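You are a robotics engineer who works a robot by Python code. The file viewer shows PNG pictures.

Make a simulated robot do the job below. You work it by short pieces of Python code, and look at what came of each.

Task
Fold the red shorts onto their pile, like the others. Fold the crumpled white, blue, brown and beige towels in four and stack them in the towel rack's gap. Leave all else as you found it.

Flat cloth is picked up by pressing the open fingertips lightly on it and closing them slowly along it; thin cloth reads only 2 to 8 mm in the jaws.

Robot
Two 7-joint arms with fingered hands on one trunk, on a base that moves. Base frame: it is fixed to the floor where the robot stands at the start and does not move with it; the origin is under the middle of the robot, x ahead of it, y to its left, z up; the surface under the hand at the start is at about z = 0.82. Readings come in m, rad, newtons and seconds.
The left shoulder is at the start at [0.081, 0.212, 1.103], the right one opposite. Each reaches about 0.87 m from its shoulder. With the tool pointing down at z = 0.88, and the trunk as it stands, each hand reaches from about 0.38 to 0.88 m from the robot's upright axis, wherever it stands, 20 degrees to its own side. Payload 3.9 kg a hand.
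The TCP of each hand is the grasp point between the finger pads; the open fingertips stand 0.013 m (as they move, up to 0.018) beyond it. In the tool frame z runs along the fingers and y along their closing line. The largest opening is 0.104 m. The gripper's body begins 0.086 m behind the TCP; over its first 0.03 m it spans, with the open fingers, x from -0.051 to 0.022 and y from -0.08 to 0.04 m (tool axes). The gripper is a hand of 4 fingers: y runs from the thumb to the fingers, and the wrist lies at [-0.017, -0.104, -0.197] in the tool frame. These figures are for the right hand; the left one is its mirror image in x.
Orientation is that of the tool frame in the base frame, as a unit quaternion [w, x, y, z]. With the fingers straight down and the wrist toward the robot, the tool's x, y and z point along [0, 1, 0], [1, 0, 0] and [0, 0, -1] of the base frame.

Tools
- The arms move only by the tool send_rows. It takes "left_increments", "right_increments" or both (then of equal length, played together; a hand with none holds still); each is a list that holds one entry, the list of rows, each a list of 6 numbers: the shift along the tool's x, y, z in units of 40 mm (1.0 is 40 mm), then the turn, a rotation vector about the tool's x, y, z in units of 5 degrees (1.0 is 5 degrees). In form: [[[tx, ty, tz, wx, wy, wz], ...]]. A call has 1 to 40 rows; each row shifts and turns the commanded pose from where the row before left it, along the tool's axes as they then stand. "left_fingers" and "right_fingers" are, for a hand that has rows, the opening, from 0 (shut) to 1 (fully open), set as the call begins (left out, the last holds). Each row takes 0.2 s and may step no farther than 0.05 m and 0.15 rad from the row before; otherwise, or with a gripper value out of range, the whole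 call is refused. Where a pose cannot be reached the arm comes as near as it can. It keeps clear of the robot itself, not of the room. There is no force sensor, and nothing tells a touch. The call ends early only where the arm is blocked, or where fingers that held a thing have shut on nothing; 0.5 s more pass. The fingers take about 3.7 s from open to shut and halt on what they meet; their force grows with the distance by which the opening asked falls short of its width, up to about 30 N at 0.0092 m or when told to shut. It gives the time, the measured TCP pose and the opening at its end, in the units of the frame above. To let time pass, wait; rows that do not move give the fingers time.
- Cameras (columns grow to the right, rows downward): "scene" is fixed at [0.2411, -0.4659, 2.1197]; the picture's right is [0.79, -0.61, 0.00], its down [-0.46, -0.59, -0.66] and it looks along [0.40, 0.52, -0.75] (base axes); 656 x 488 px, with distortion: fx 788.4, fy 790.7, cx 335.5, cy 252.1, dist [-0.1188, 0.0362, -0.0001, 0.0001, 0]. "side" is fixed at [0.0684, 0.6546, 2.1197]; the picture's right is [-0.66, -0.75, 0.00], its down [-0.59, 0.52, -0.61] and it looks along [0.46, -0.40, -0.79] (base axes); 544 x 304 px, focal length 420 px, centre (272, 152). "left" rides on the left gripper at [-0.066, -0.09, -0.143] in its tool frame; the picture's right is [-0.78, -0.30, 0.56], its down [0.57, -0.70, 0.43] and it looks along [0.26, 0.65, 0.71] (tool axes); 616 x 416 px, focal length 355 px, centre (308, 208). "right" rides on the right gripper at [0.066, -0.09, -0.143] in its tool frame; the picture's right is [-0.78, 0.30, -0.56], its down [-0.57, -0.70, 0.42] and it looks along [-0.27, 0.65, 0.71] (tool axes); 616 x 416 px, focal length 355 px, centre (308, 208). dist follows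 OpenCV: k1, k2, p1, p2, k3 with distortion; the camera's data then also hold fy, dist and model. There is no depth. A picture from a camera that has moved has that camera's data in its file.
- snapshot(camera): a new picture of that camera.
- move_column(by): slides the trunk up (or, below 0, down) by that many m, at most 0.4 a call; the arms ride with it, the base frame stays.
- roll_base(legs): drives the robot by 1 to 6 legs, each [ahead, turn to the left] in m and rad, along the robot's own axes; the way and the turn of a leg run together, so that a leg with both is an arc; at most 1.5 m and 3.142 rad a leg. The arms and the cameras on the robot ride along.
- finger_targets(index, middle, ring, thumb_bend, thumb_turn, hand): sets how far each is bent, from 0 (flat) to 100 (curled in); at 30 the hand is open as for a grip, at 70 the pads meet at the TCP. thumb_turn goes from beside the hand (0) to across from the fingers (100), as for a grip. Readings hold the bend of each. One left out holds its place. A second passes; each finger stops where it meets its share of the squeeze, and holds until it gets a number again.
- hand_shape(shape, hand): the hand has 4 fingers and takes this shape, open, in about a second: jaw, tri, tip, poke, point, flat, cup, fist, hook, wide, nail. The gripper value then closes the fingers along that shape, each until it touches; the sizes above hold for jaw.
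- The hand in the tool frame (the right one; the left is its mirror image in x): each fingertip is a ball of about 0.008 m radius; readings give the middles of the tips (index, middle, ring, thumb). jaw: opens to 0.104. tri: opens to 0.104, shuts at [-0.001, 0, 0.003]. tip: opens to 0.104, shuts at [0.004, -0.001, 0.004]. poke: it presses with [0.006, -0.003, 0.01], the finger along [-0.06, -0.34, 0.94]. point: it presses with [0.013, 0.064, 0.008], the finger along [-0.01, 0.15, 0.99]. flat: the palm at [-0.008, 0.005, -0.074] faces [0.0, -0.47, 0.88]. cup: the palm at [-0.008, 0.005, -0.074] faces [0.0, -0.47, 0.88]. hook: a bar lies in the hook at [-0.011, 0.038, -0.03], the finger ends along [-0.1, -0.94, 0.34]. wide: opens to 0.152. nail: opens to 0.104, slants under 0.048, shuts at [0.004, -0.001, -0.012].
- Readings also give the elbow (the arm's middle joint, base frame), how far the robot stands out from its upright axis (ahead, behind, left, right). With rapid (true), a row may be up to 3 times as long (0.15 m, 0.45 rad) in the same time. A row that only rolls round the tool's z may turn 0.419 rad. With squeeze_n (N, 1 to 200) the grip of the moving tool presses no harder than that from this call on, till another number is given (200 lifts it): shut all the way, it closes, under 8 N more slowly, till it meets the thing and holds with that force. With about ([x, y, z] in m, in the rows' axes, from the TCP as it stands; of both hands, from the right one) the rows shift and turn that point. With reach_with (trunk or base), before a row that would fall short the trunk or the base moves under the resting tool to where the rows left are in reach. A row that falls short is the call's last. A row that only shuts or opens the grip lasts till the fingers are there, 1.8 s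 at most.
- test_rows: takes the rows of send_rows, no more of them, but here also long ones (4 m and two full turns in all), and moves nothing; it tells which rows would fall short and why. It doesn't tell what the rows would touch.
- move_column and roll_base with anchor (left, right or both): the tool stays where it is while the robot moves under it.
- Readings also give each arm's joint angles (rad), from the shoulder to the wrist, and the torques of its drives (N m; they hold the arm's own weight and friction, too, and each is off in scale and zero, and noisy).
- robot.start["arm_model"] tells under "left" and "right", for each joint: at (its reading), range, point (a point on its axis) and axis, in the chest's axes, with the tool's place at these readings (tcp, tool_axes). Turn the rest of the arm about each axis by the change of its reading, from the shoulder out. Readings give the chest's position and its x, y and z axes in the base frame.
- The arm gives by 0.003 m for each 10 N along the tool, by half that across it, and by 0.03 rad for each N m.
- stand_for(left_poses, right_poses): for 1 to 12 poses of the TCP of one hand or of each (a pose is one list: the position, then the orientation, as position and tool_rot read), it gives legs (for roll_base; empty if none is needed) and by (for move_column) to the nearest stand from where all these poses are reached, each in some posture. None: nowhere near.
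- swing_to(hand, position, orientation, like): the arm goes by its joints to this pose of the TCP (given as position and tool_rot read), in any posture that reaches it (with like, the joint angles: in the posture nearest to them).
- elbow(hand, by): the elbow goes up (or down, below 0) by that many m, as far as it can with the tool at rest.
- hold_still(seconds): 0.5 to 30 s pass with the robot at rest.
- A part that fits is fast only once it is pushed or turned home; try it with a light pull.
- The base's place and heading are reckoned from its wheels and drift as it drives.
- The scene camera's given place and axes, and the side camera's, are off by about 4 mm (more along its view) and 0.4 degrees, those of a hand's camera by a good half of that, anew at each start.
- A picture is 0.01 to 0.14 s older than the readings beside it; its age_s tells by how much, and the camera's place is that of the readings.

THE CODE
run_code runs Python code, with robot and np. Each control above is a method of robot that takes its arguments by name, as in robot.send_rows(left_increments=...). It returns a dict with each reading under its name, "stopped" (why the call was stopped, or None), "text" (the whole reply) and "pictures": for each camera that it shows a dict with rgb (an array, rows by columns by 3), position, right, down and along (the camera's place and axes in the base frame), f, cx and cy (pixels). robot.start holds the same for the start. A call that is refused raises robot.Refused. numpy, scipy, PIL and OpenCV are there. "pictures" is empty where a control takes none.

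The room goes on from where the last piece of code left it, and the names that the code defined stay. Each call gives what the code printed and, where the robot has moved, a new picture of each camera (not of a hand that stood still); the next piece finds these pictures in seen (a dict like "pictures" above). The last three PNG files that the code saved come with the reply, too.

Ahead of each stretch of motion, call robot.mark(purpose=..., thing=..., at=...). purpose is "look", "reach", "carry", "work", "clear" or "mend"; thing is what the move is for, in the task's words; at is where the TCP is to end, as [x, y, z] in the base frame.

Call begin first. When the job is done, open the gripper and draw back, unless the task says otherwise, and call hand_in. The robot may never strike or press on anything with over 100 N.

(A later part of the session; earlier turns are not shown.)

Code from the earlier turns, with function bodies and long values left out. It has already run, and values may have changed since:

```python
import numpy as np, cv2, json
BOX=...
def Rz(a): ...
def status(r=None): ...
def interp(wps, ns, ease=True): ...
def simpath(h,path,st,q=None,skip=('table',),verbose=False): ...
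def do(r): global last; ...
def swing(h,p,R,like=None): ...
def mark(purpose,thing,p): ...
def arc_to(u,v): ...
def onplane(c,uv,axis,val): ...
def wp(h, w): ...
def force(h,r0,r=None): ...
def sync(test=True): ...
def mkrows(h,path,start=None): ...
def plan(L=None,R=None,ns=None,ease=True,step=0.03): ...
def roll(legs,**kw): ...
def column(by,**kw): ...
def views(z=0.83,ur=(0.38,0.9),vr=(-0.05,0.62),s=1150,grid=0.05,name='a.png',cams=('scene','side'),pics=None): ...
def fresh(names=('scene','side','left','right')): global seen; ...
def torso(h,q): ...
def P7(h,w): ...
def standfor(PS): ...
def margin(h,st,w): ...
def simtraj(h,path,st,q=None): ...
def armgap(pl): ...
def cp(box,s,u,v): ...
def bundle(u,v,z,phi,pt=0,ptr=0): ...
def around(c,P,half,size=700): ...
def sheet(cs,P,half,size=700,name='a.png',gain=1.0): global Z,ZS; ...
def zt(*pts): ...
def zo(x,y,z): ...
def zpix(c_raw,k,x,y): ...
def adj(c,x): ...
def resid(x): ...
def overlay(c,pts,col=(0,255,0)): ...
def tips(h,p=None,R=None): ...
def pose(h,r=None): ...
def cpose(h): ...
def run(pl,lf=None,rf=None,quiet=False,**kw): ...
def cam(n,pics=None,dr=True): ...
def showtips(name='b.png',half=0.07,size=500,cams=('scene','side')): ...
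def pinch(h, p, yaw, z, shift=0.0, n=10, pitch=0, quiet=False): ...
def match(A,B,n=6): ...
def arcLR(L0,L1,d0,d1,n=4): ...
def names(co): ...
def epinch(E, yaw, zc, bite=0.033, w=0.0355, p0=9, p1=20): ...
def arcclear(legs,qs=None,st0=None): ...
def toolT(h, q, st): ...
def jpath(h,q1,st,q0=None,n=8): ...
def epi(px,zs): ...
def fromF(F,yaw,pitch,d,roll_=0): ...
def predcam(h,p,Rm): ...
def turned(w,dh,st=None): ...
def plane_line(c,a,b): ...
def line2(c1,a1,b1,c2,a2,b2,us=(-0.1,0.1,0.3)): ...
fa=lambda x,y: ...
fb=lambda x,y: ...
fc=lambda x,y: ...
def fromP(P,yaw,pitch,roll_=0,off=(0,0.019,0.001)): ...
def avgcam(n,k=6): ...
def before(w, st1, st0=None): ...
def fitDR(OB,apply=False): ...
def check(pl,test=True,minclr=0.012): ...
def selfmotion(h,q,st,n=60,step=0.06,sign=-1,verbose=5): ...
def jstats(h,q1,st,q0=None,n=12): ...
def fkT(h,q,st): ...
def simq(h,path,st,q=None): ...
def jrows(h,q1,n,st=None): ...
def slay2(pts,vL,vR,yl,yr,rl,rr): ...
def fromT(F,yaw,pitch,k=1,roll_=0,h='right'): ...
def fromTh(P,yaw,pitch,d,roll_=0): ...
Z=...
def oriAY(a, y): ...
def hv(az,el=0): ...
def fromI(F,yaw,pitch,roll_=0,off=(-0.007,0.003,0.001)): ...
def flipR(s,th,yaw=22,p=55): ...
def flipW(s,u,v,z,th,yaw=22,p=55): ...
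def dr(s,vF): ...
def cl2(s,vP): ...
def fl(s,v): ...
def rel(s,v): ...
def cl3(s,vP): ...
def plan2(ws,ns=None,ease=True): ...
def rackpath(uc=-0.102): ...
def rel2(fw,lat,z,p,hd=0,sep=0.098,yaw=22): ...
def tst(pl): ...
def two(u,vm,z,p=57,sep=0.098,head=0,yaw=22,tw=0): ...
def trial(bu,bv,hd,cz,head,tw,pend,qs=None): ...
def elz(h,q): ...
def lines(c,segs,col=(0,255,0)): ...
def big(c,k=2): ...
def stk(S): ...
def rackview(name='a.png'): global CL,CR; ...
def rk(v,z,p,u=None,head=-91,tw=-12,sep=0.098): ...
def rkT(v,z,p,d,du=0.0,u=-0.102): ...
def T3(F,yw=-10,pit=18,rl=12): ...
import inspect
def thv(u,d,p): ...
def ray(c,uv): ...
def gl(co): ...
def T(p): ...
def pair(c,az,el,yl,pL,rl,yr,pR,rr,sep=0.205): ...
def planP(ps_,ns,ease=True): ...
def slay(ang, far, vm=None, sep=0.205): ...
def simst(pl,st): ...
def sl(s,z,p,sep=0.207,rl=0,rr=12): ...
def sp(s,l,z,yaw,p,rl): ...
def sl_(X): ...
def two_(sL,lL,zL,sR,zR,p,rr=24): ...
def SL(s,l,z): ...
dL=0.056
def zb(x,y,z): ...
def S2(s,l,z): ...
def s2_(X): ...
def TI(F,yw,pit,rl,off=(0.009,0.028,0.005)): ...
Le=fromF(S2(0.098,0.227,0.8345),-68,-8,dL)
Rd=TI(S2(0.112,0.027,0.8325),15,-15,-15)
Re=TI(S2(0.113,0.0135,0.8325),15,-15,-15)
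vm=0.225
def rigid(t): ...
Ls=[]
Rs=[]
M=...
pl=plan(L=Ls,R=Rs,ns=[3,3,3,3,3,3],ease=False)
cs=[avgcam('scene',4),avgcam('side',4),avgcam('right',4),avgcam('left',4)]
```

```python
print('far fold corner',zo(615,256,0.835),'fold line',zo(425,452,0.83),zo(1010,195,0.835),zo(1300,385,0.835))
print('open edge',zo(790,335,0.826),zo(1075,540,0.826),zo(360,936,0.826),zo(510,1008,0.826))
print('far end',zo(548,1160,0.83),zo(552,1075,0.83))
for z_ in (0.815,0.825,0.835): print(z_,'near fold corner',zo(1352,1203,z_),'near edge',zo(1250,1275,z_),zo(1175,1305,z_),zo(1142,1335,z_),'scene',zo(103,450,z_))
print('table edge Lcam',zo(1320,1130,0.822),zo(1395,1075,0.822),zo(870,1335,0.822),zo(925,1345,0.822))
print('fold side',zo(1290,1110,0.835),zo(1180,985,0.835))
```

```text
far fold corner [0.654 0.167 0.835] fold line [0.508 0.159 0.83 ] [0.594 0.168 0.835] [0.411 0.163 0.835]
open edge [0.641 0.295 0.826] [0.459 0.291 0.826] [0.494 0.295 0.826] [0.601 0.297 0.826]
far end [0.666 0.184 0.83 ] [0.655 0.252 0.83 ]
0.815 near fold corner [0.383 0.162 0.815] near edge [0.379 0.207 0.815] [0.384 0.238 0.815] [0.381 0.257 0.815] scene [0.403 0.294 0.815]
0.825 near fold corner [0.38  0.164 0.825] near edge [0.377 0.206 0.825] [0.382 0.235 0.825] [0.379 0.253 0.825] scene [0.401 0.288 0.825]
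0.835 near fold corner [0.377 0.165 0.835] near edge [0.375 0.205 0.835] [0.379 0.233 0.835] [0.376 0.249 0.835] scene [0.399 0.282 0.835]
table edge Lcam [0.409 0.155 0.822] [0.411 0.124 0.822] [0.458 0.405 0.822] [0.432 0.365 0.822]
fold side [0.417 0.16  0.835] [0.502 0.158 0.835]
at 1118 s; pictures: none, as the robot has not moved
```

```python
vR,vL=0.183,0.271
def th_(s,vP,u,z,p,d,yaw=22,back=0.0):
    v_=vP-s*(0.071*np.cos(np.radians(58))+ (0.388-u)/np.cos(np.radians(22)))*np.sin(np.radians(22))
    return fromTh((u,v_,z),s*yaw,p,d)
Ls=[(0.404,0.258,0.872,-2,-5,0),fromTh((0.358,0.28,0.872),-10,15,0.08),th_(-1,vL,0.345,0.845,36,0.091,17),th_(-1,vL,0.350,0.802,53,0.091),th_(-1,vL,0.366,0.792,58,0.091),th_(-1,vL,0.388,0.792,58,0.091)]
Rs=[(0.635,0.228,0.885,68,-6,-6),(0.49,0.15,0.935,40,22,0),th_(1,vR,0.348,0.858,47,0.091,25),th_(1,vR,0.350,0.802,56,0.091),th_(1,vR,0.366,0.792,58,0.091),th_(1,vR,0.388,0.792,58,0.091)]
pl=plan(L=Ls,R=Rs,ns=[4,8,7,4,2,4]); ok=check(pl)
```

```text
left 29 rows; max step 0.011 0.086 [ 0.03  0.85 -1.04  1.64 -1.95 -0.85  2.61] err 0.0002 clr 0.402 ('low', 20, 3)
right 29 rows; max step 0.027 0.102 [-0.64 -0.27 -0.38  1.6  -0.76  0.57  0.31] err 0.0001 clr 0.164 ('low', 15, 1)
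arm gap 0.048 28 [21, 21]
every row is in reach
at 1118 s; pictures: scene, side
```

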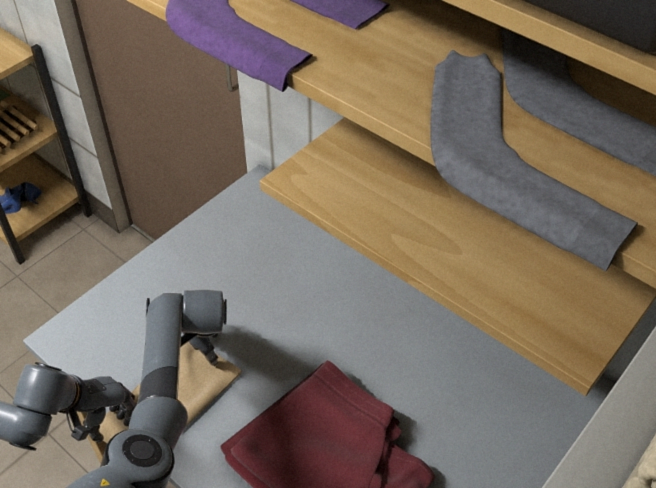

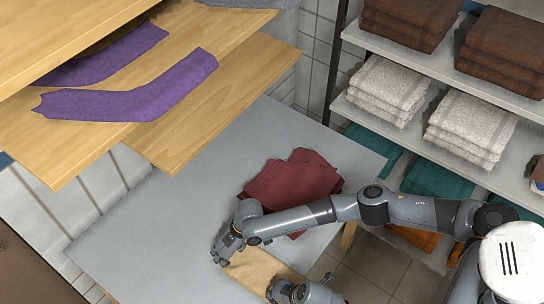

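```python
for mid,mid2 in [((0.50,0.12,0.96,28,15,0),(0.385,0.115,0.92,22,40,0)),((0.50,0.12,0.95,25,5,0),(0.385,0.125,0.91,20,32,0)),((0.52,0.15,0.93,25,0,0),(0.39,0.135,0.90,18,25,0))]:
    Rs2=[(0.63,0.222,0.89,62,-6,-6),mid,mid2,th_(1,vR,0.350,0.805,54,0.091),th_(1,vR,0.366,0.792,58,0.091),th_(1,vR,0.388,0.792,58,0.091)]
    pl=plan(L=Ls,R=Rs2,ns=[4,8,7,7,2,4]); check(pl,test=False)
```

```text
left 32 rows; max step 0.009 0.058 [ 0.04  0.86 -1.06  1.64 -1.93 -0.86  2.61] err 0.0002 clr 0.402 ('low', 20, 3)
right 32 rows; max step 0.027 0.105 [-0.11  0.57 -0.86  1.61 -2.14 -0.69  2.53] err 0.0002 clr 0.167 ('low', 15, 0)
arm gap 0.048 31 [21, 21]
left 32 rows; max step 0.009 0.058 [ 0.04  0.86 -1.06  1.64 -1.93 -0.86  2.61] err 0.0002 clr 0.402 ('low', 20, 3)
right 32 rows; max step 0.027 0.107 [ 0.05  0.67 -1.09  1.59 -1.89 -0.85  2.43] err 0.0001 clr 0.167 ('low', 15, 0)
arm gap 0.048 31 [21, 21]
left 32 rows; max step 0.009 0.058 [ 0.04  0.86 -1.06  1.64 -1.93 -0.86  2.61] err 0.0002 clr 0.402 ('low', 20, 3)
right 32 rows; max step 0.024 0.103 [ 0.14  0.7  -1.2   1.59 -1.78 -0.93  2.4 ] err 0.0001 clr 0.167 ('low', 15, 0)
arm gap 0.048 31 [21, 21]
at 1118 s; pictures: none, as the robot has not moved
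```

```python
mark('reach','beige towel',Rs2[-1][:3])
pl=plan(L=Ls[:1],R=Rs2[:1],ns=[3],ease=False); r=run(pl,quiet=True)
pl=plan(L=Ls[1:],R=Rs2[1:],ns=[8,7,7,2,4],ease=False); ok=check(pl,test=False)
r=run(pl,lf=0.72,rf=0.493)
print(tips('left'),tips('right'))
fresh()
cs=[avgcam('scene',4),avgcam('side',4),avgcam('right',4),avgcam('left',4)]
sheet(cs,(0.46,0.225,0.83),0.17,700,'a.png',1.1)
```

```text
left 28 rows; max step 0.009 0.058 [ 0.04  0.86 -1.06  1.64 -1.93 -0.86  2.61] err 0.0001 clr 0.404 ('low', 19, 0)
right 28 rows; max step 0.024 0.101 [ 0.18  0.71 -1.25  1.59 -1.74 -0.96  2.39] err 0.0001 clr 0.194 ('low', 15, 0)
arm gap 0.048 27 [21, 21]
t 1125.3 stopped None
  left [0.41  0.277 0.831] err [ 0.8 -0.1 -0.7] ypr [-21.8  58.   -0.3] w 0.076 bend [41, 41, 41, 41] q [ 0.   0.9 -1.   1.6 -2.  -0.8  2.6] clr 0.474 low
  right [0.409 0.178 0.831] err [ 0.5  0.4 -0.6] ypr [21.6 58.   0.3] w 0.076 bend [41, 41, 42, 41] q [ 0.2  0.7 -1.3  1.6 -1.7 -1.   2.4] clr 0.252 rack1
[[0.431 0.256 0.867]
 [0.438 0.277 0.867]
 [0.444 0.298 0.869]
 [0.389 0.285 0.79 ]] [[0.431 0.197 0.867]
 [0.438 0.178 0.867]
 [0.444 0.156 0.869]
 [0.388 0.17  0.79 ]]
at 1125 s; pictures: scene, right, left, side, a.png
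```

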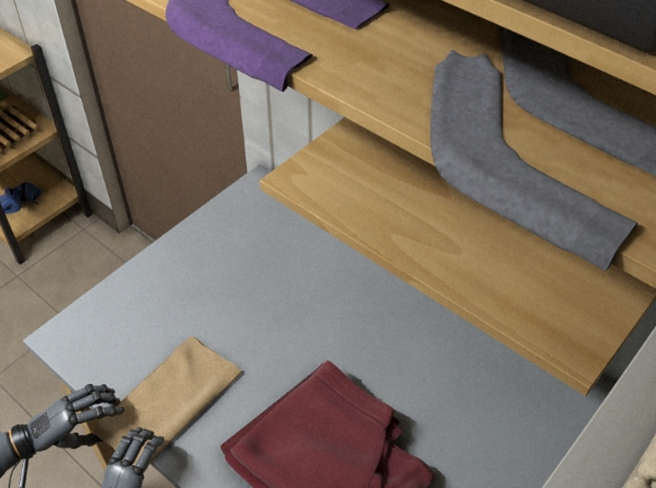

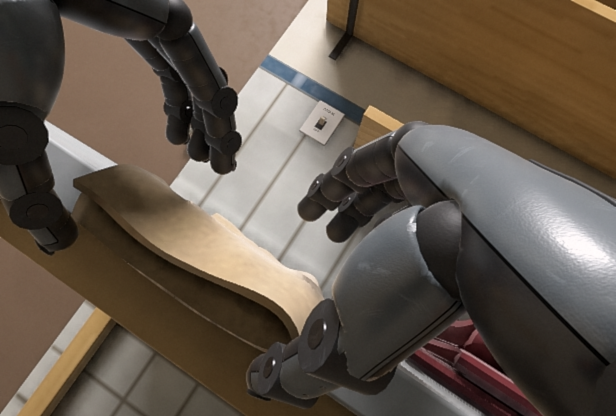

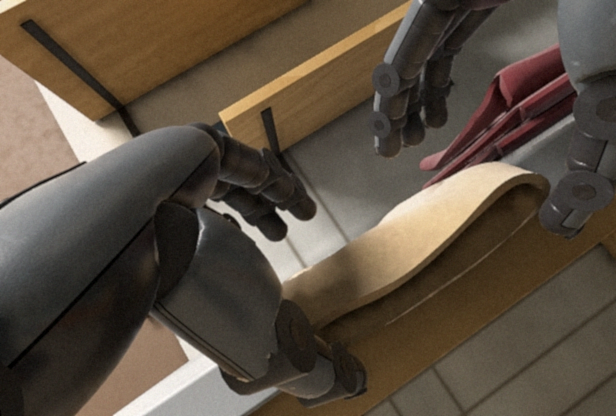

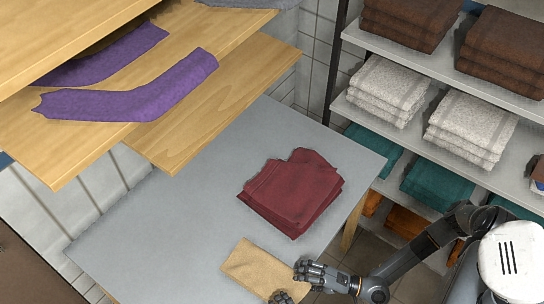

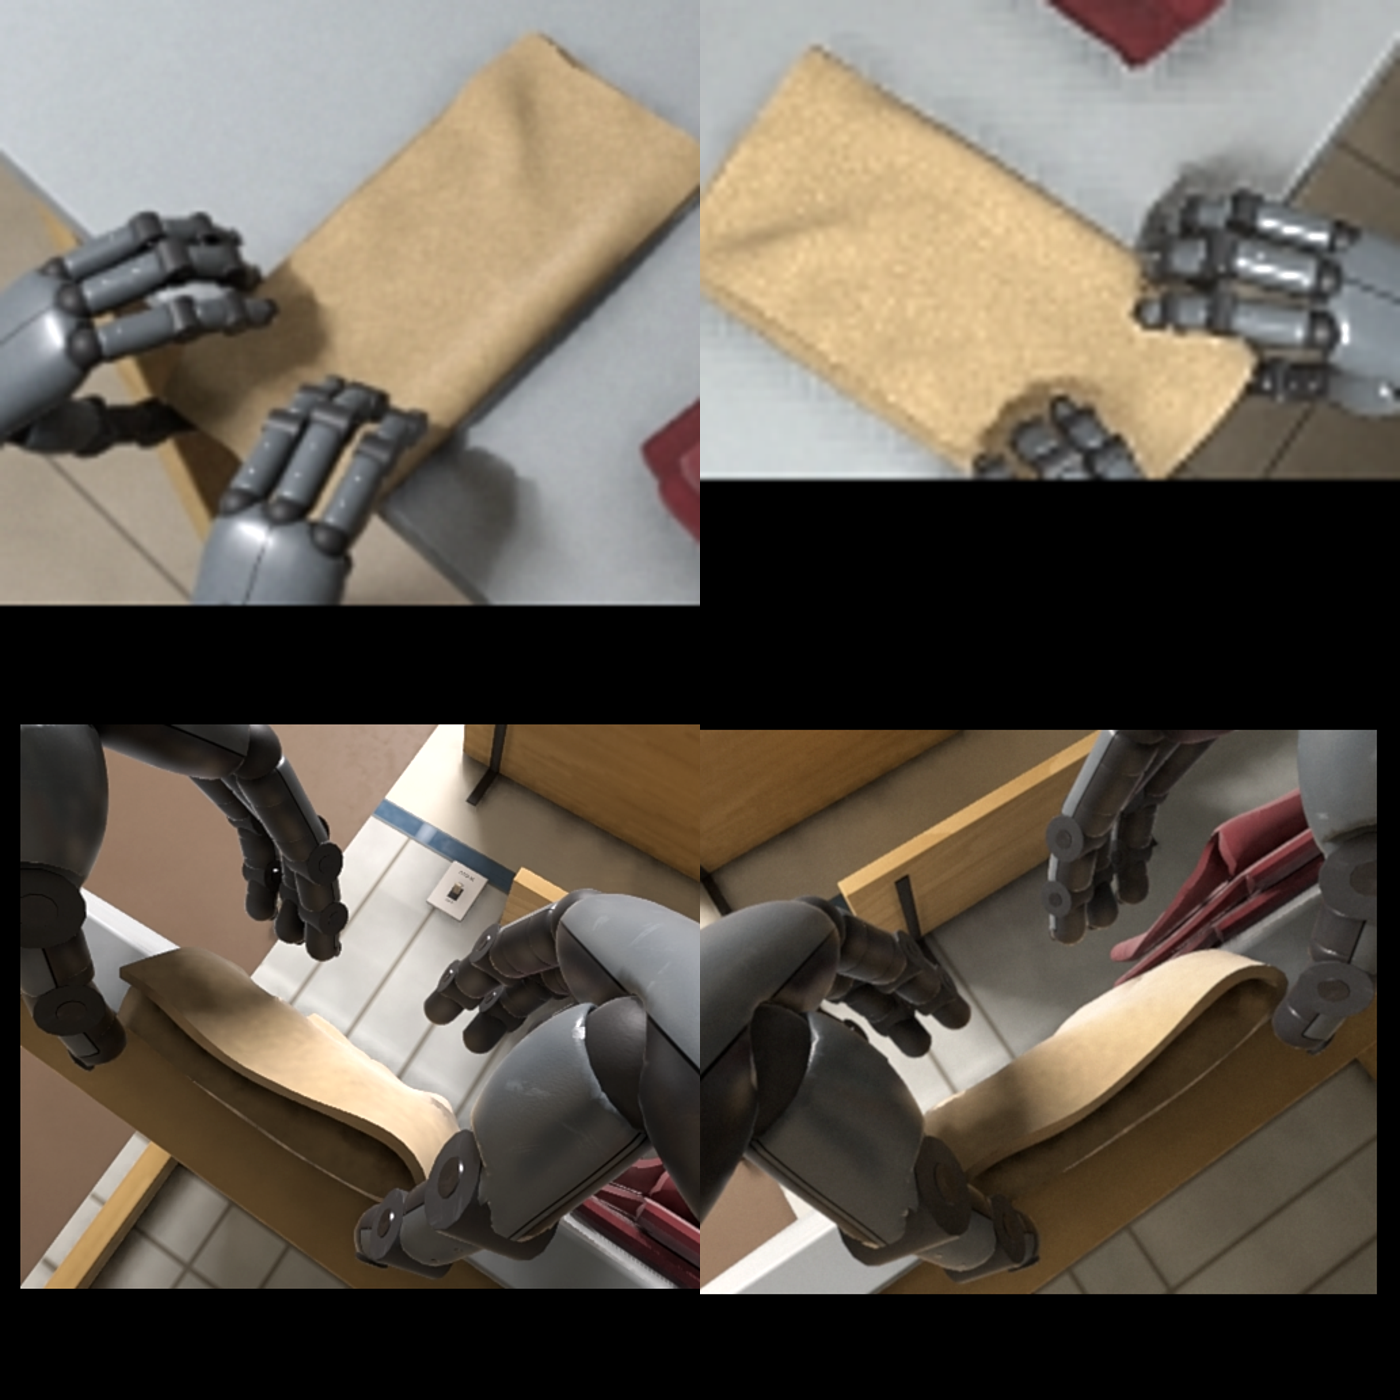

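```python
def curve_match(ca,cb):
    out=[]
    cb=np.array(cb,float); dense=np.vstack([np.linspace(cb[i],cb[i+1],30) for i in range(len(cb)-1)])
    for pa in ca:
        res=[zt(pa,tuple(pb)) for pb in dense]
        i=int(np.argmin([e_[0] for _,e_ in res])); print(pa,np.round(dense[i]),res[i][0],np.round(res[i][1][0],4))
sheet(cs[2:],(0.39,0.227,0.815),0.085,700,'a.png',1.9)
```

```text
at 1125 s; pictures: a.png
```

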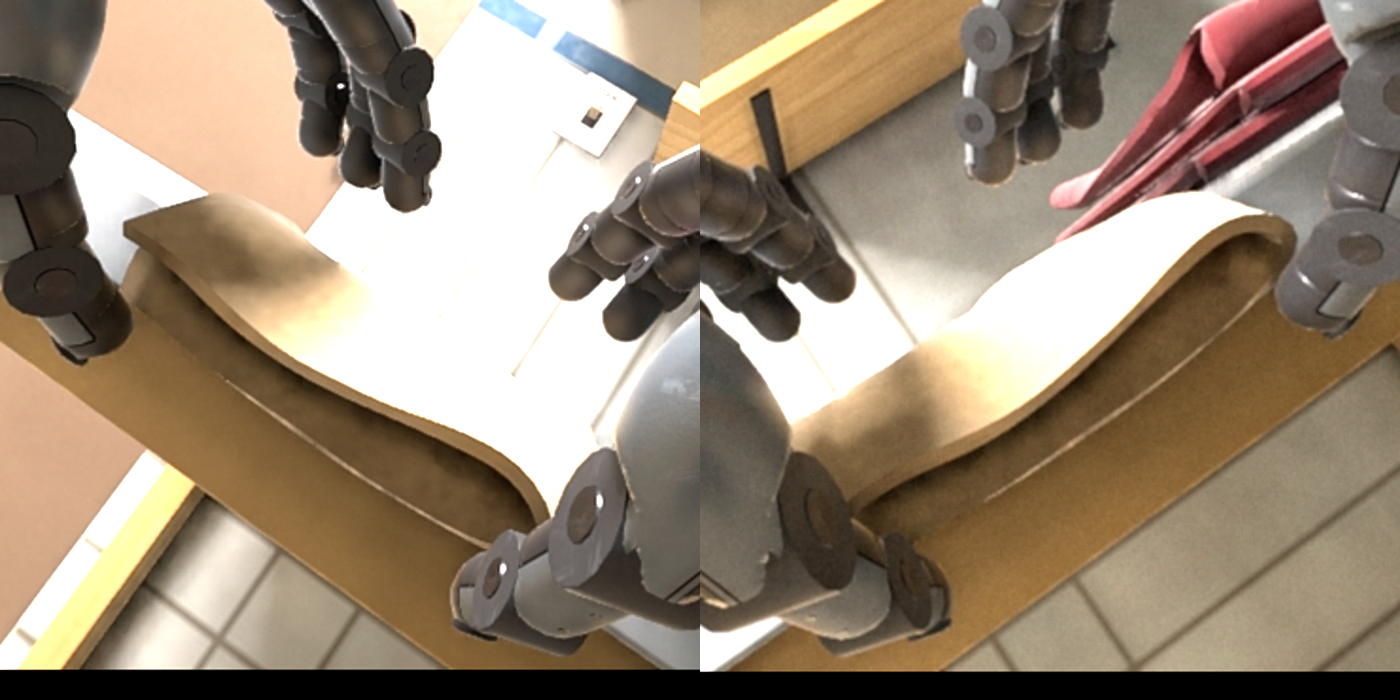

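```python
print(zt((222,376),(990,498)))
curve_match([(300,435),(400,498),(470,535)],[(990,498),(1060,455),(1150,392),(1220,335),(1275,285)])
print('upper'); curve_match([(290,360),(400,415),(490,455)],[(870,500),(950,460),(1030,412),(1120,325),(1200,250),(1250,222)])
for u_ in (0.38,0.39,0.40): print(u_,onplane(Z[0],(125,300),0,u_),onplane(Z[0],(125,225),0,u_),onplane(Z[1],(1275-700,285),0,u_),onplane(Z[0],(400,498),0,u_))
print('L thumb',zt((95,322),(915,595)),'R thumb',zt((487,598),(1310,297)))
```

```text
(array([0.406, 0.257, 0.791]), array([0.001, 0.001]))
(300, 435) [1128.  407.] [0.38  0.223 0.796] 0.0008
(400, 498) [1131.  405.] [0.431 0.203 0.785] 0.0004
(470, 535) [995. 495.] [0.916 0.191 0.685] 0.0
upper
(290, 360) [1030.  412.] [0.392 0.239 0.805] 0.0005
(400, 415) [920. 475.] [0.631 0.257 0.778] 0.0
(490, 455) [1159.  289.] [0.407 0.186 0.811] 0.0
0.38 [0.38  0.275 0.797] [0.38  0.287 0.811] [0.38  0.177 0.8  ] [0.38  0.196 0.796]
0.39 [0.39  0.281 0.795] [0.39  0.294 0.809] [0.39  0.17  0.798] [0.39  0.198 0.794]
0.4 [0.4   0.288 0.793] [0.4   0.301 0.808] [0.4   0.164 0.796] [0.4   0.199 0.792]
L thumb (array([0.393, 0.286, 0.786]), array([0.001, 0.001])) R thumb (array([0.384, 0.169, 0.791]), array([0.002, 0.002]))
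at 1125 s; pictures: none, as the robot has not moved
```

```python
print(BOX if not isinstance(BOX,dict) else {k_:v_ for k_,v_ in BOX.items() if 'tab' in k_})
OLD=[avgcam('right',4),avgcam('left',4)]
pl=plan(L=[th_(-1,vL,0.384,0.771,58,0.095)],R=[th_(1,vR,0.384,0.771,58,0.095)],ns=[4]); ok=check(pl,test=False)
r=run(pl,lf=0.80,rf=0.547)
print(tips('left'),tips('right'))
fresh()
cs=[avgcam('right',4),avgcam('left',4)]
sheet(cs+OLD,(0.39,0.227,0.805),0.085,700,'a.png',1.9)
```

```text
{'table': ((0.42, -0.415, 0.74), (1.115, 0.565, 0.82))}
left 4 rows; max step 0.006 0.000 [ 0.02  0.82 -1.04  1.57 -2.   -0.87  2.66] err 0.0002 clr 0.483 ('low', 19, 0)
right 4 rows; max step 0.006 0.000 [ 0.18  0.69 -1.27  1.51 -1.77 -0.99  2.44] err 0.0001 clr 0.252 ('rack1', 5, 0)
arm gap 0.048 0 [21, 21]
t 1126.6 stopped None
  left [0.407 0.277 0.812] err [ 1.3 -0.5 -0.5] ypr [-21.8  58.   -0.3] w 0.0839 bend [38, 38, 38, 38] q [ 0.   0.8 -1.   1.6 -2.  -0.9  2.7] clr 0.486 low
  right [0.406 0.177 0.812] err [ 0.5  0.7 -0.3] ypr [21.7 58.1  0.1] w 0.0839 bend [38, 38, 38, 38] q [ 0.2  0.7 -1.3  1.5 -1.8 -1.   2.4] clr 0.256 rack1
[[0.43  0.256 0.851]
 [0.438 0.277 0.852]
 [0.443 0.299 0.853]
 [0.385 0.287 0.768]] [[0.429 0.198 0.851]
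 [0.438 0.177 0.851]
 [0.444 0.155 0.854]
 [0.383 0.168 0.766]]
at 1127 s; pictures: scene, right, left, side, a.png
```

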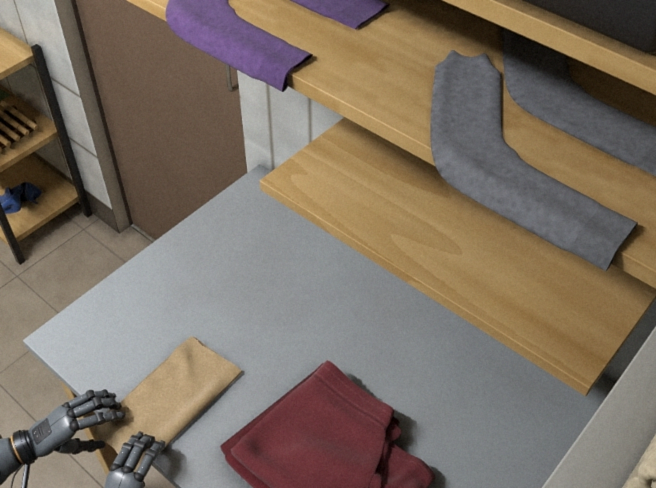

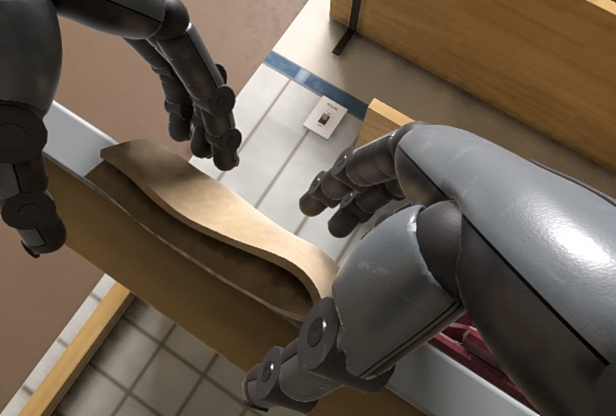

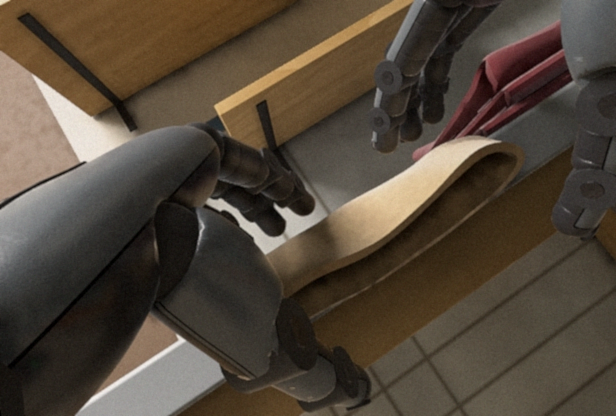

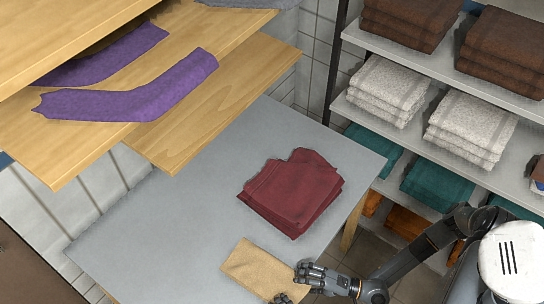

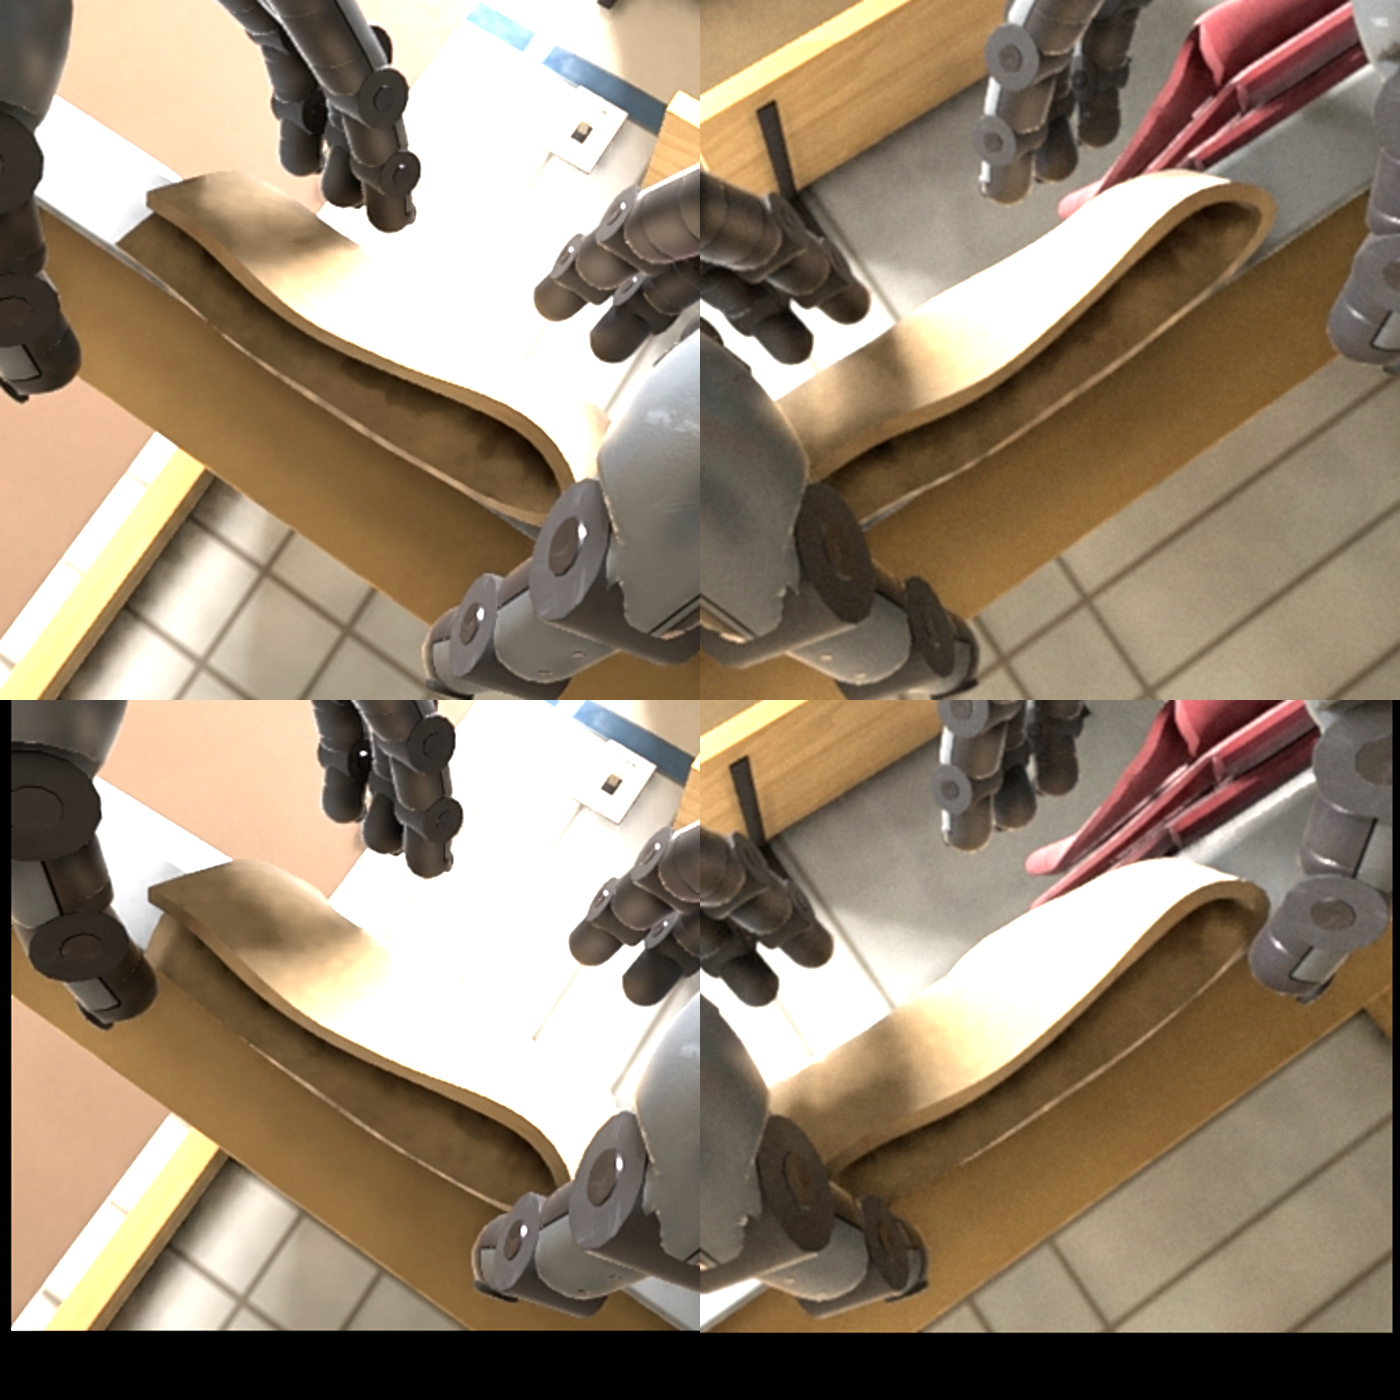

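```python
def uz(pa,pb):
    # line along v: intersect the two rays in the u-z plane
    rs=[]
    for (x_,y_) in (pa,pb):
        c_=Z[(x_//700)+2*(y_//700)]; d_=ray(c_,(x_%700,y_%700)); rs.append((np.array(c_['position']),d_))
    M_=np.array([[rs[0][1][0],-rs[1][1][0]],[rs[0][1][2],-rs[1][1][2]]]); t_=np.linalg.solve(M_,(rs[1][0]-rs[0][0])[[0,2]])
    return np.round(rs[0][0]+t_[0]*rs[0][1],3),np.round(rs[1][0]+t_[1]*rs[1][1],3)
print([np.round(c_['position'],3) for c_ in Z])
print('cloth lower edge R',uz((400,450),(410,1155)),uz((300,388),(310,1090)))
print('cloth lower edge L',uz((1100,380),(1070,1095)),uz((1200,305),(1170,1022)))
print('apron low R',uz((300,527),(320,1215)),'L',uz((1200,445),(1200,1128)))
print('top corner',zt((148,200),(150,893)))
for v_ in (0.288,0.293): print('low corner',onplane(Z[0],(115,243),1,v_),'top corner',onplane(Z[0],(148,200),1,v_))
for u_ in (0.411,): print('top lower edge',onplane(Z[0],(45,208),0,u_),onplane(Z[1],(640,205),0,u_),'top upper edge',onplane(Z[0],(100,128),0,u_),onplane(Z[1],(600,112),0,u_))
for v_ in (0.16,0.165): print('fold',onplane(Z[1],(575,205),1,v_))
```

```text
[array([0.223, 0.175, 0.812]), array([0.225, 0.279, 0.811]), array([0.227, 0.176, 0.831]), array([0.227, 0.279, 0.83 ])]
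cloth lower edge R (array([0.399, 0.205, 0.791]), array([0.399, 0.202, 0.791])) (array([0.402, 0.236, 0.79 ]), array([0.402, 0.233, 0.79 ]))
cloth lower edge L (array([0.399, 0.218, 0.792]), array([0.399, 0.227, 0.792])) (array([0.392, 0.188, 0.794]), array([0.392, 0.197, 0.794]))
apron low R (array([0.456, 0.228, 0.747]), array([0.456, 0.224, 0.747])) L (array([0.423, 0.197, 0.76 ]), array([0.423, 0.194, 0.76 ]))
top corner (array([0.399, 0.3  , 0.808]), array([0., 0.]))
low corner [0.383 0.288 0.795] top corner [0.382 0.288 0.808]
low corner [0.39  0.293 0.795] top corner [0.389 0.293 0.808]
top lower edge [0.411 0.331 0.79 ] [0.411 0.126 0.794] top upper edge [0.411 0.334 0.817] [0.411 0.116 0.822]
fold [0.386 0.16  0.805]
fold [0.379 0.165 0.805]
at 1127 s; pictures: none, as the robot has not moved
```

```python
def tb(s,vP,u,z,p,d): return fromTh((u,vP-s*0.004,z),s*22,p,d)
seq=[(0.407,0.769,60,0.100),(0.402,0.782,61,0.088),(0.399,0.798,61,0.074),(0.398,0.808,60,0.0645)]
pl=plan(L=[tb(-1,vL,*x_) for x_ in seq[:1]],R=[tb(1,vR,*x_) for x_ in seq[:1]],ns=[4]); ok=check(pl,test=False)
r=run(pl,quiet=True)
pl=plan(L=[tb(-1,vL,*x_) for x_ in seq[1:]],R=[tb(1,vR,*x_) for x_ in seq[1:]],ns=[2,3,2],ease=False)
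r=run(pl,lf=0.47,rf=0.32)
print(tips('left'),tips('right'))
fresh()
cs=[avgcam('right',4),avgcam('left',4),cam('scene'),cam('side')]
sheet(cs,(0.39,0.227,0.815),0.085,700,'a.png',1.6)
```

```text
left 4 rows; max step 0.008 0.011 [ 0.08  0.76 -1.05  1.5  -2.02 -0.88  2.69] err 0.0002 clr 0.474 ('low', 19, 3)
right 4 rows; max step 0.008 0.011 [ 0.23  0.63 -1.26  1.43 -1.79 -1.    2.48] err 0.0001 clr 0.258 ('rack1', 5, 0)
arm gap 0.027 3 [21, 21]
t 1129.7 stopped None
  left [0.412 0.27  0.837] err [ 0.5  0.1 -0.3] ypr [-21.8  60.   -0.3] w 0.0488 bend [51, 52, 51, 51] q [ 0.   0.8 -1.   1.6 -2.  -0.8  2.7] clr 0.472 low
  right [0.411 0.185 0.837] err [-0.1  1.  -0.1] ypr [21.7 60.   0.1] w 0.0488 bend [51, 51, 51, 52] q [ 0.2  0.7 -1.3  1.6 -1.8 -1.   2.4] clr 0.256 rack1
[[0.426 0.253 0.863]
 [0.434 0.272 0.863]
 [0.439 0.294 0.864]
 [0.398 0.275 0.806]] [[0.425 0.202 0.862]
 [0.434 0.183 0.862]
 [0.438 0.162 0.865]
 [0.398 0.181 0.807]]
at 1130 s; pictures: scene, right, left, side, a.png
```

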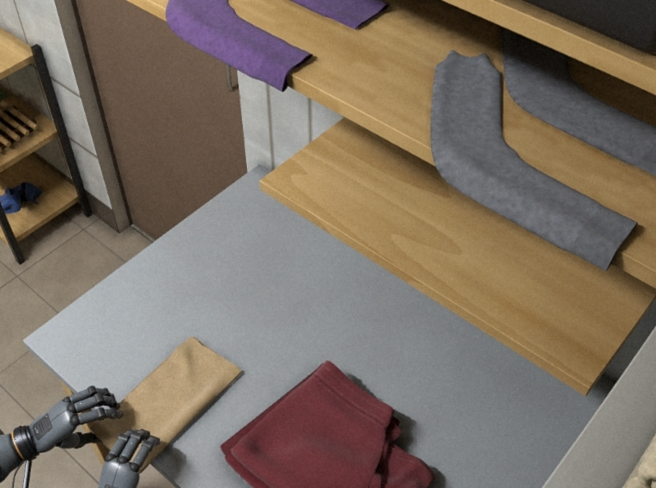

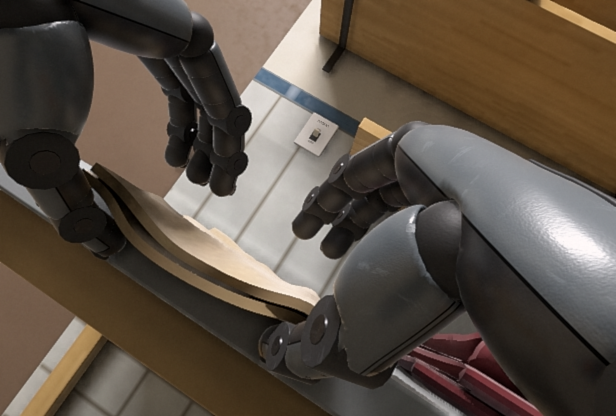

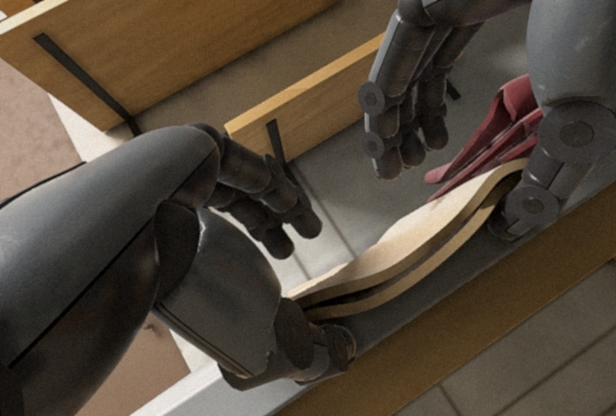

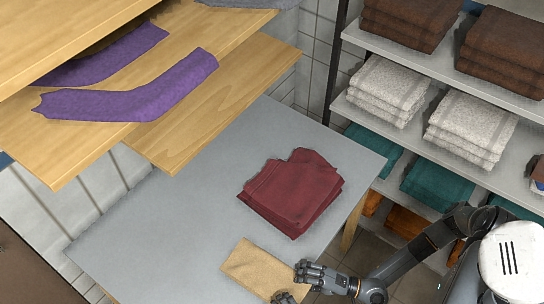

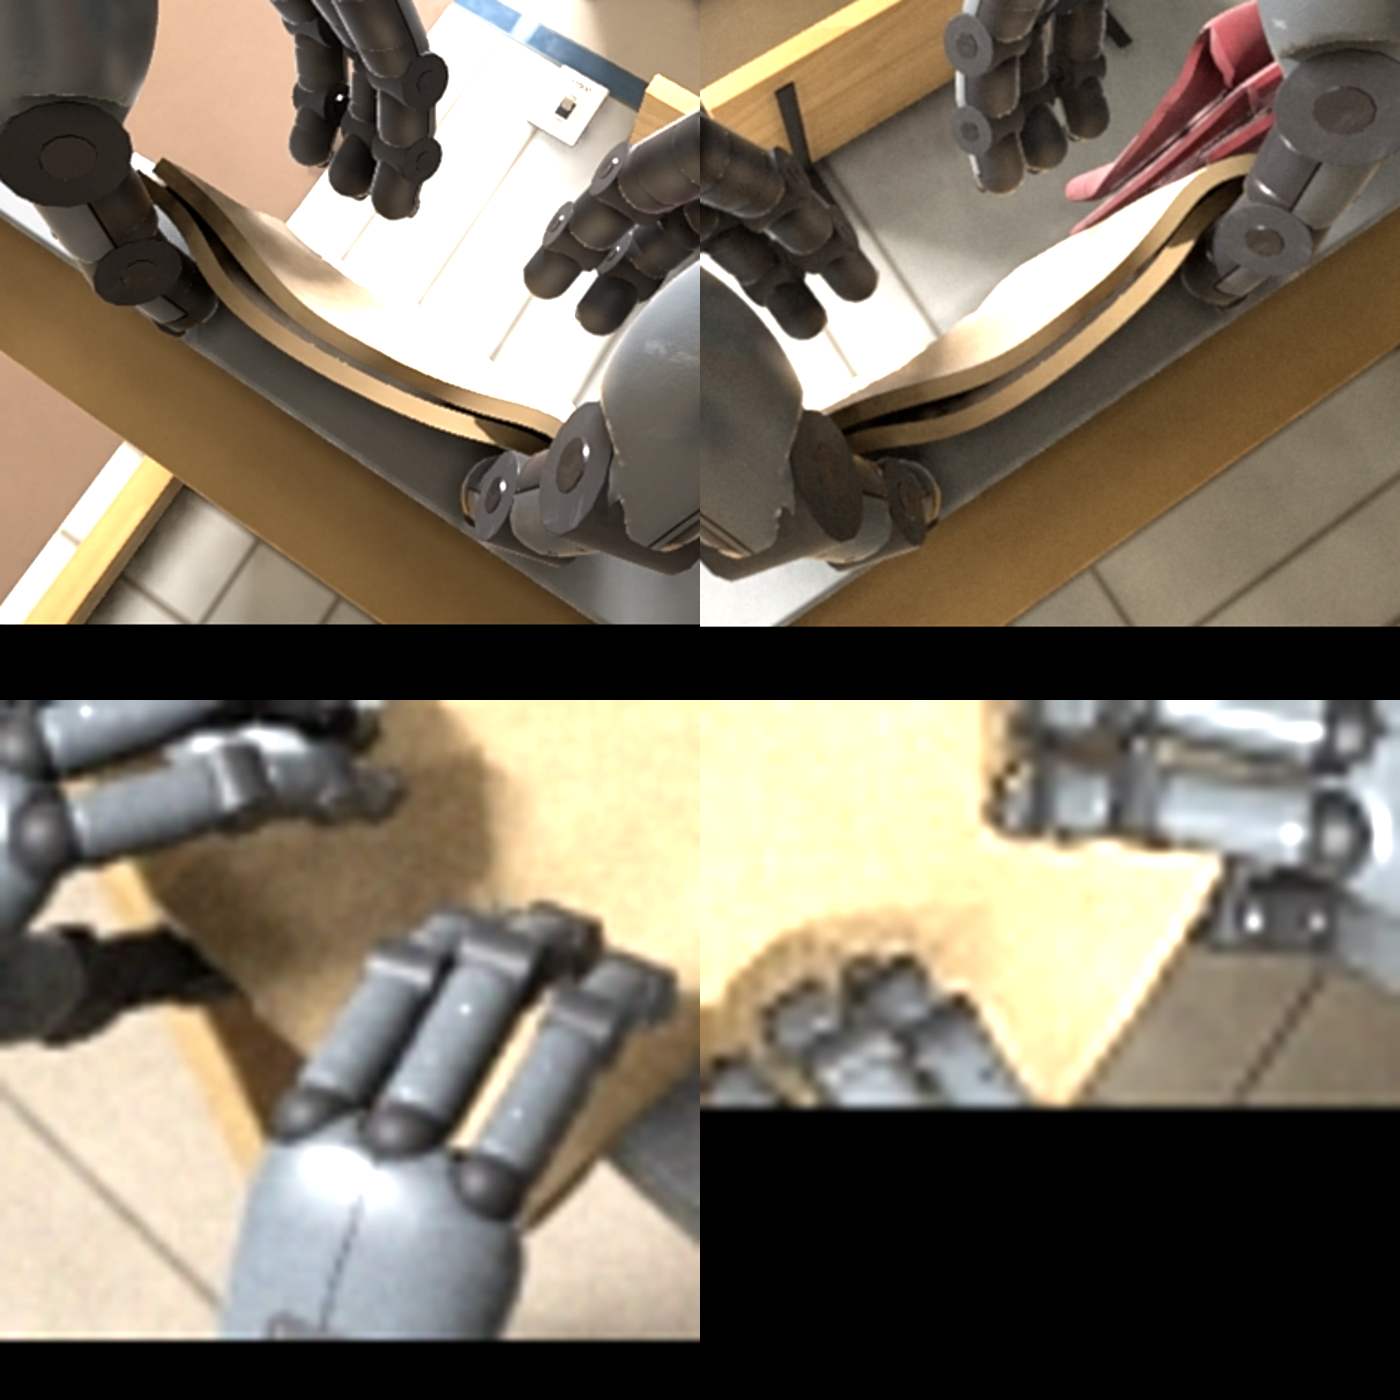

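```python
pl=plan(L=cl3(-1,vL+0.001)[1:],R=cl3(1,vR-0.001)[1:],ns=[3,5,2],ease=False); ok=check(pl,test=False)
r=run(pl,lf=0.0,rf=0.0)
for h in('left','right'):
    p_,R_=pose(h); print(h,(tips(h)-p_)@R_)
fresh()
cs=[avgcam('right',4),avgcam('left',4),cam('scene'),cam('side')]
sheet(cs,(0.42,0.227,0.84),0.11,650,'a.png',1.4)
```

```text
left 10 rows; max step 0.002 0.013 [-0.02  0.86 -0.98  1.73 -1.93 -0.77  2.55] err 0.0001 clr 0.469 ('low', 19, 6)
right 10 rows; max step 0.002 0.013 [ 0.17  0.73 -1.23  1.67 -1.69 -0.93  2.31] err 0.0002 clr 0.249 ('rack1', 5, 4)
arm gap 0.035 7 [21, 21]
t 1132.2 stopped None
  left [0.41  0.271 0.851] err [ 1.  -0.  -0.4] ypr [-22.4  57.    0.3] w 0.0 bend [69, 70, 72, 70] q [ 0.   0.9 -1.   1.7 -1.9 -0.8  2.6] clr 0.463 low
  right [0.41  0.183 0.851] err [ 0.5  0.1 -0.5] ypr [21.7 57.1  0.2] w 0.0 bend [68, 70, 72, 70] q [ 0.2  0.7 -1.2  1.7 -1.7 -0.9  2.3] clr 0.249 rack1
left [[-0.007  0.004  0.005]
 [ 0.011  0.005  0.005]
 [ 0.029  0.001  0.001]
 [ 0.001 -0.013  0.004]]
right [[ 0.007  0.005  0.005]
 [-0.011  0.007  0.005]
 [-0.029  0.     0.001]
 [-0.    -0.012  0.003]]
at 1132 s; pictures: scene, right, left, side, a.png
```

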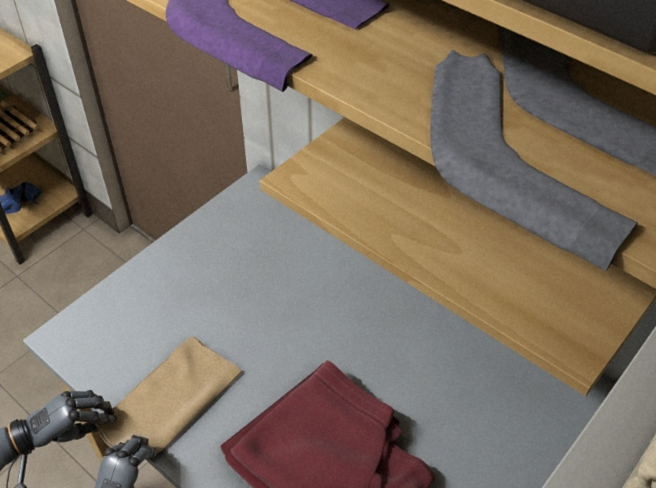

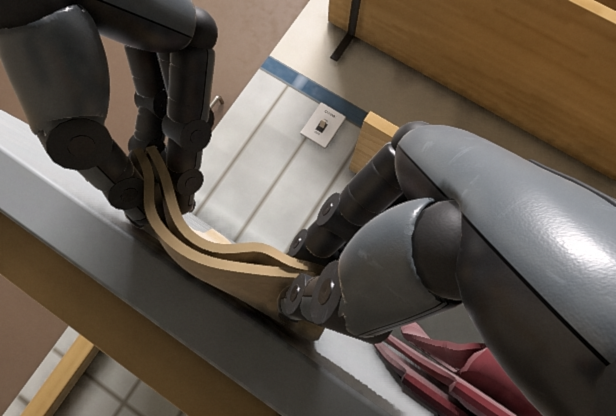

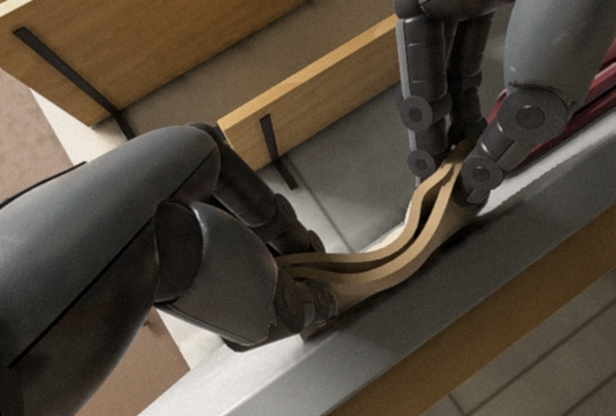

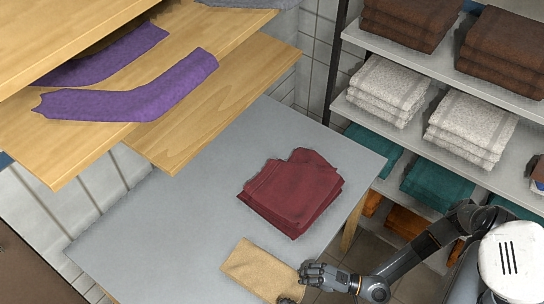

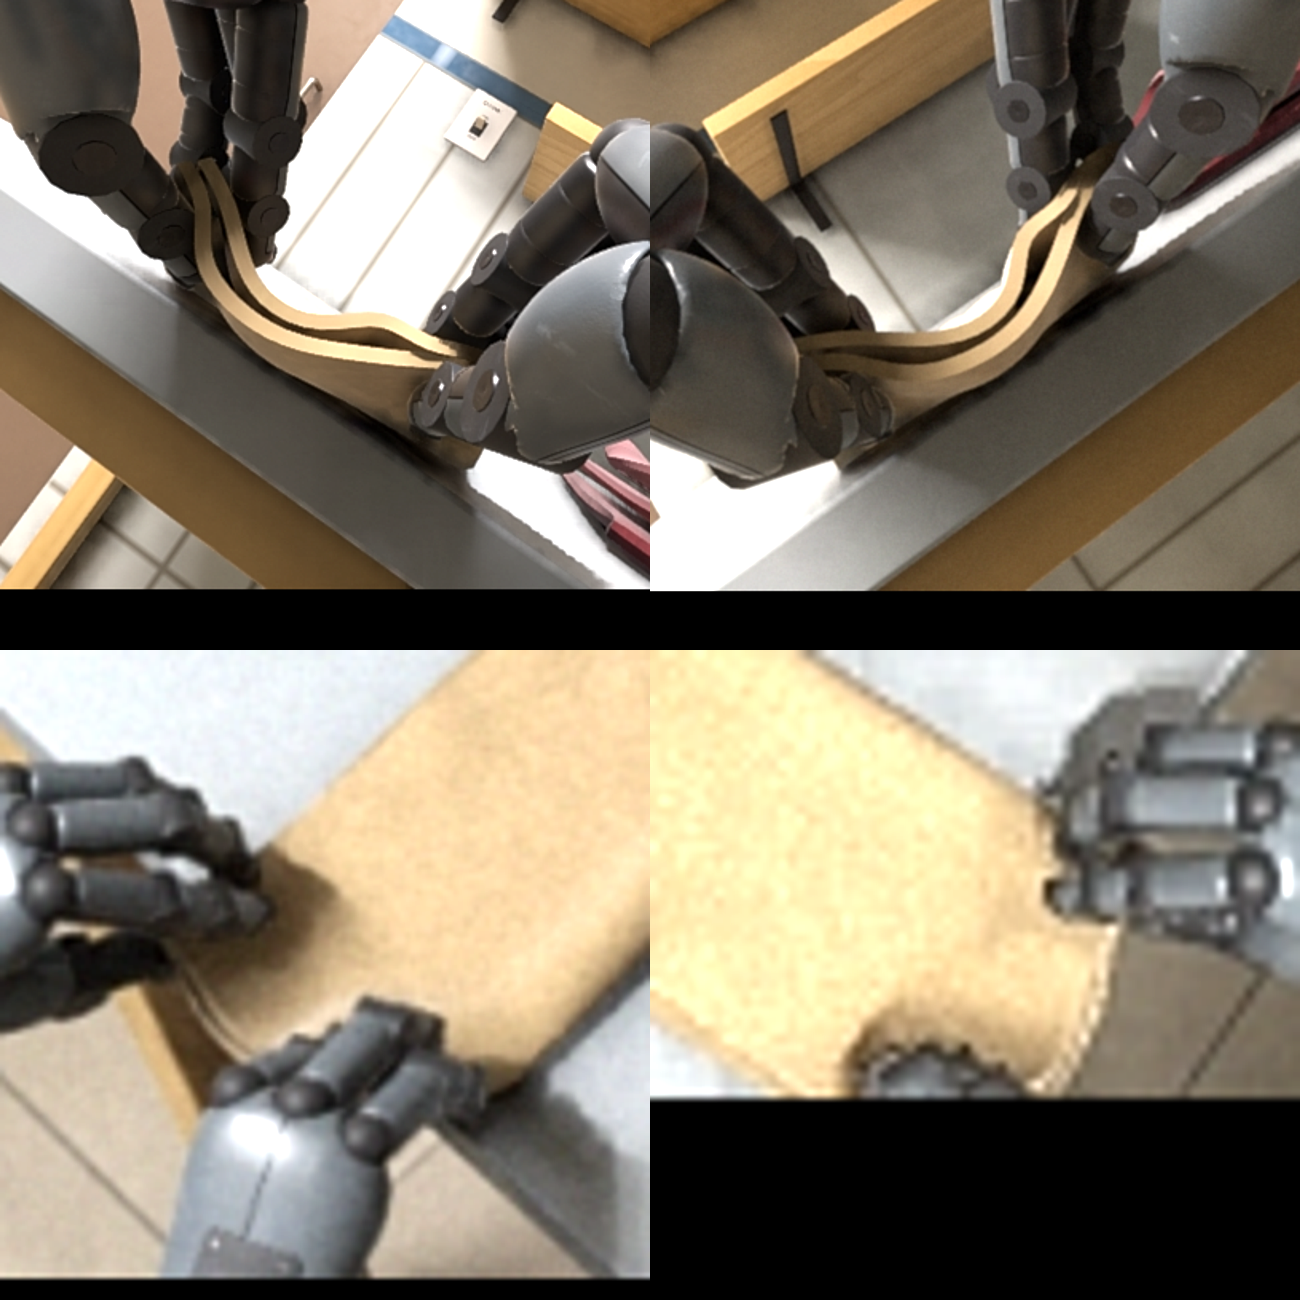

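```python
cs=[avgcam('scene',5),avgcam('side',5)]
sheet(cs,(0.56,0.227,0.83),0.14,700,'a.png',1.0)
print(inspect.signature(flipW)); print(flipW(1,0.47,0.18,0.915,32,22,56), flipW(1,0.62,0.18,0.869,72,22,56))
```

```text
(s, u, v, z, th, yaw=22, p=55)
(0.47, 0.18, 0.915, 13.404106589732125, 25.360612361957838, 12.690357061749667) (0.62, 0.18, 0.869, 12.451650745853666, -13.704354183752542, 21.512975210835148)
at 1132 s; pictures: a.png
```

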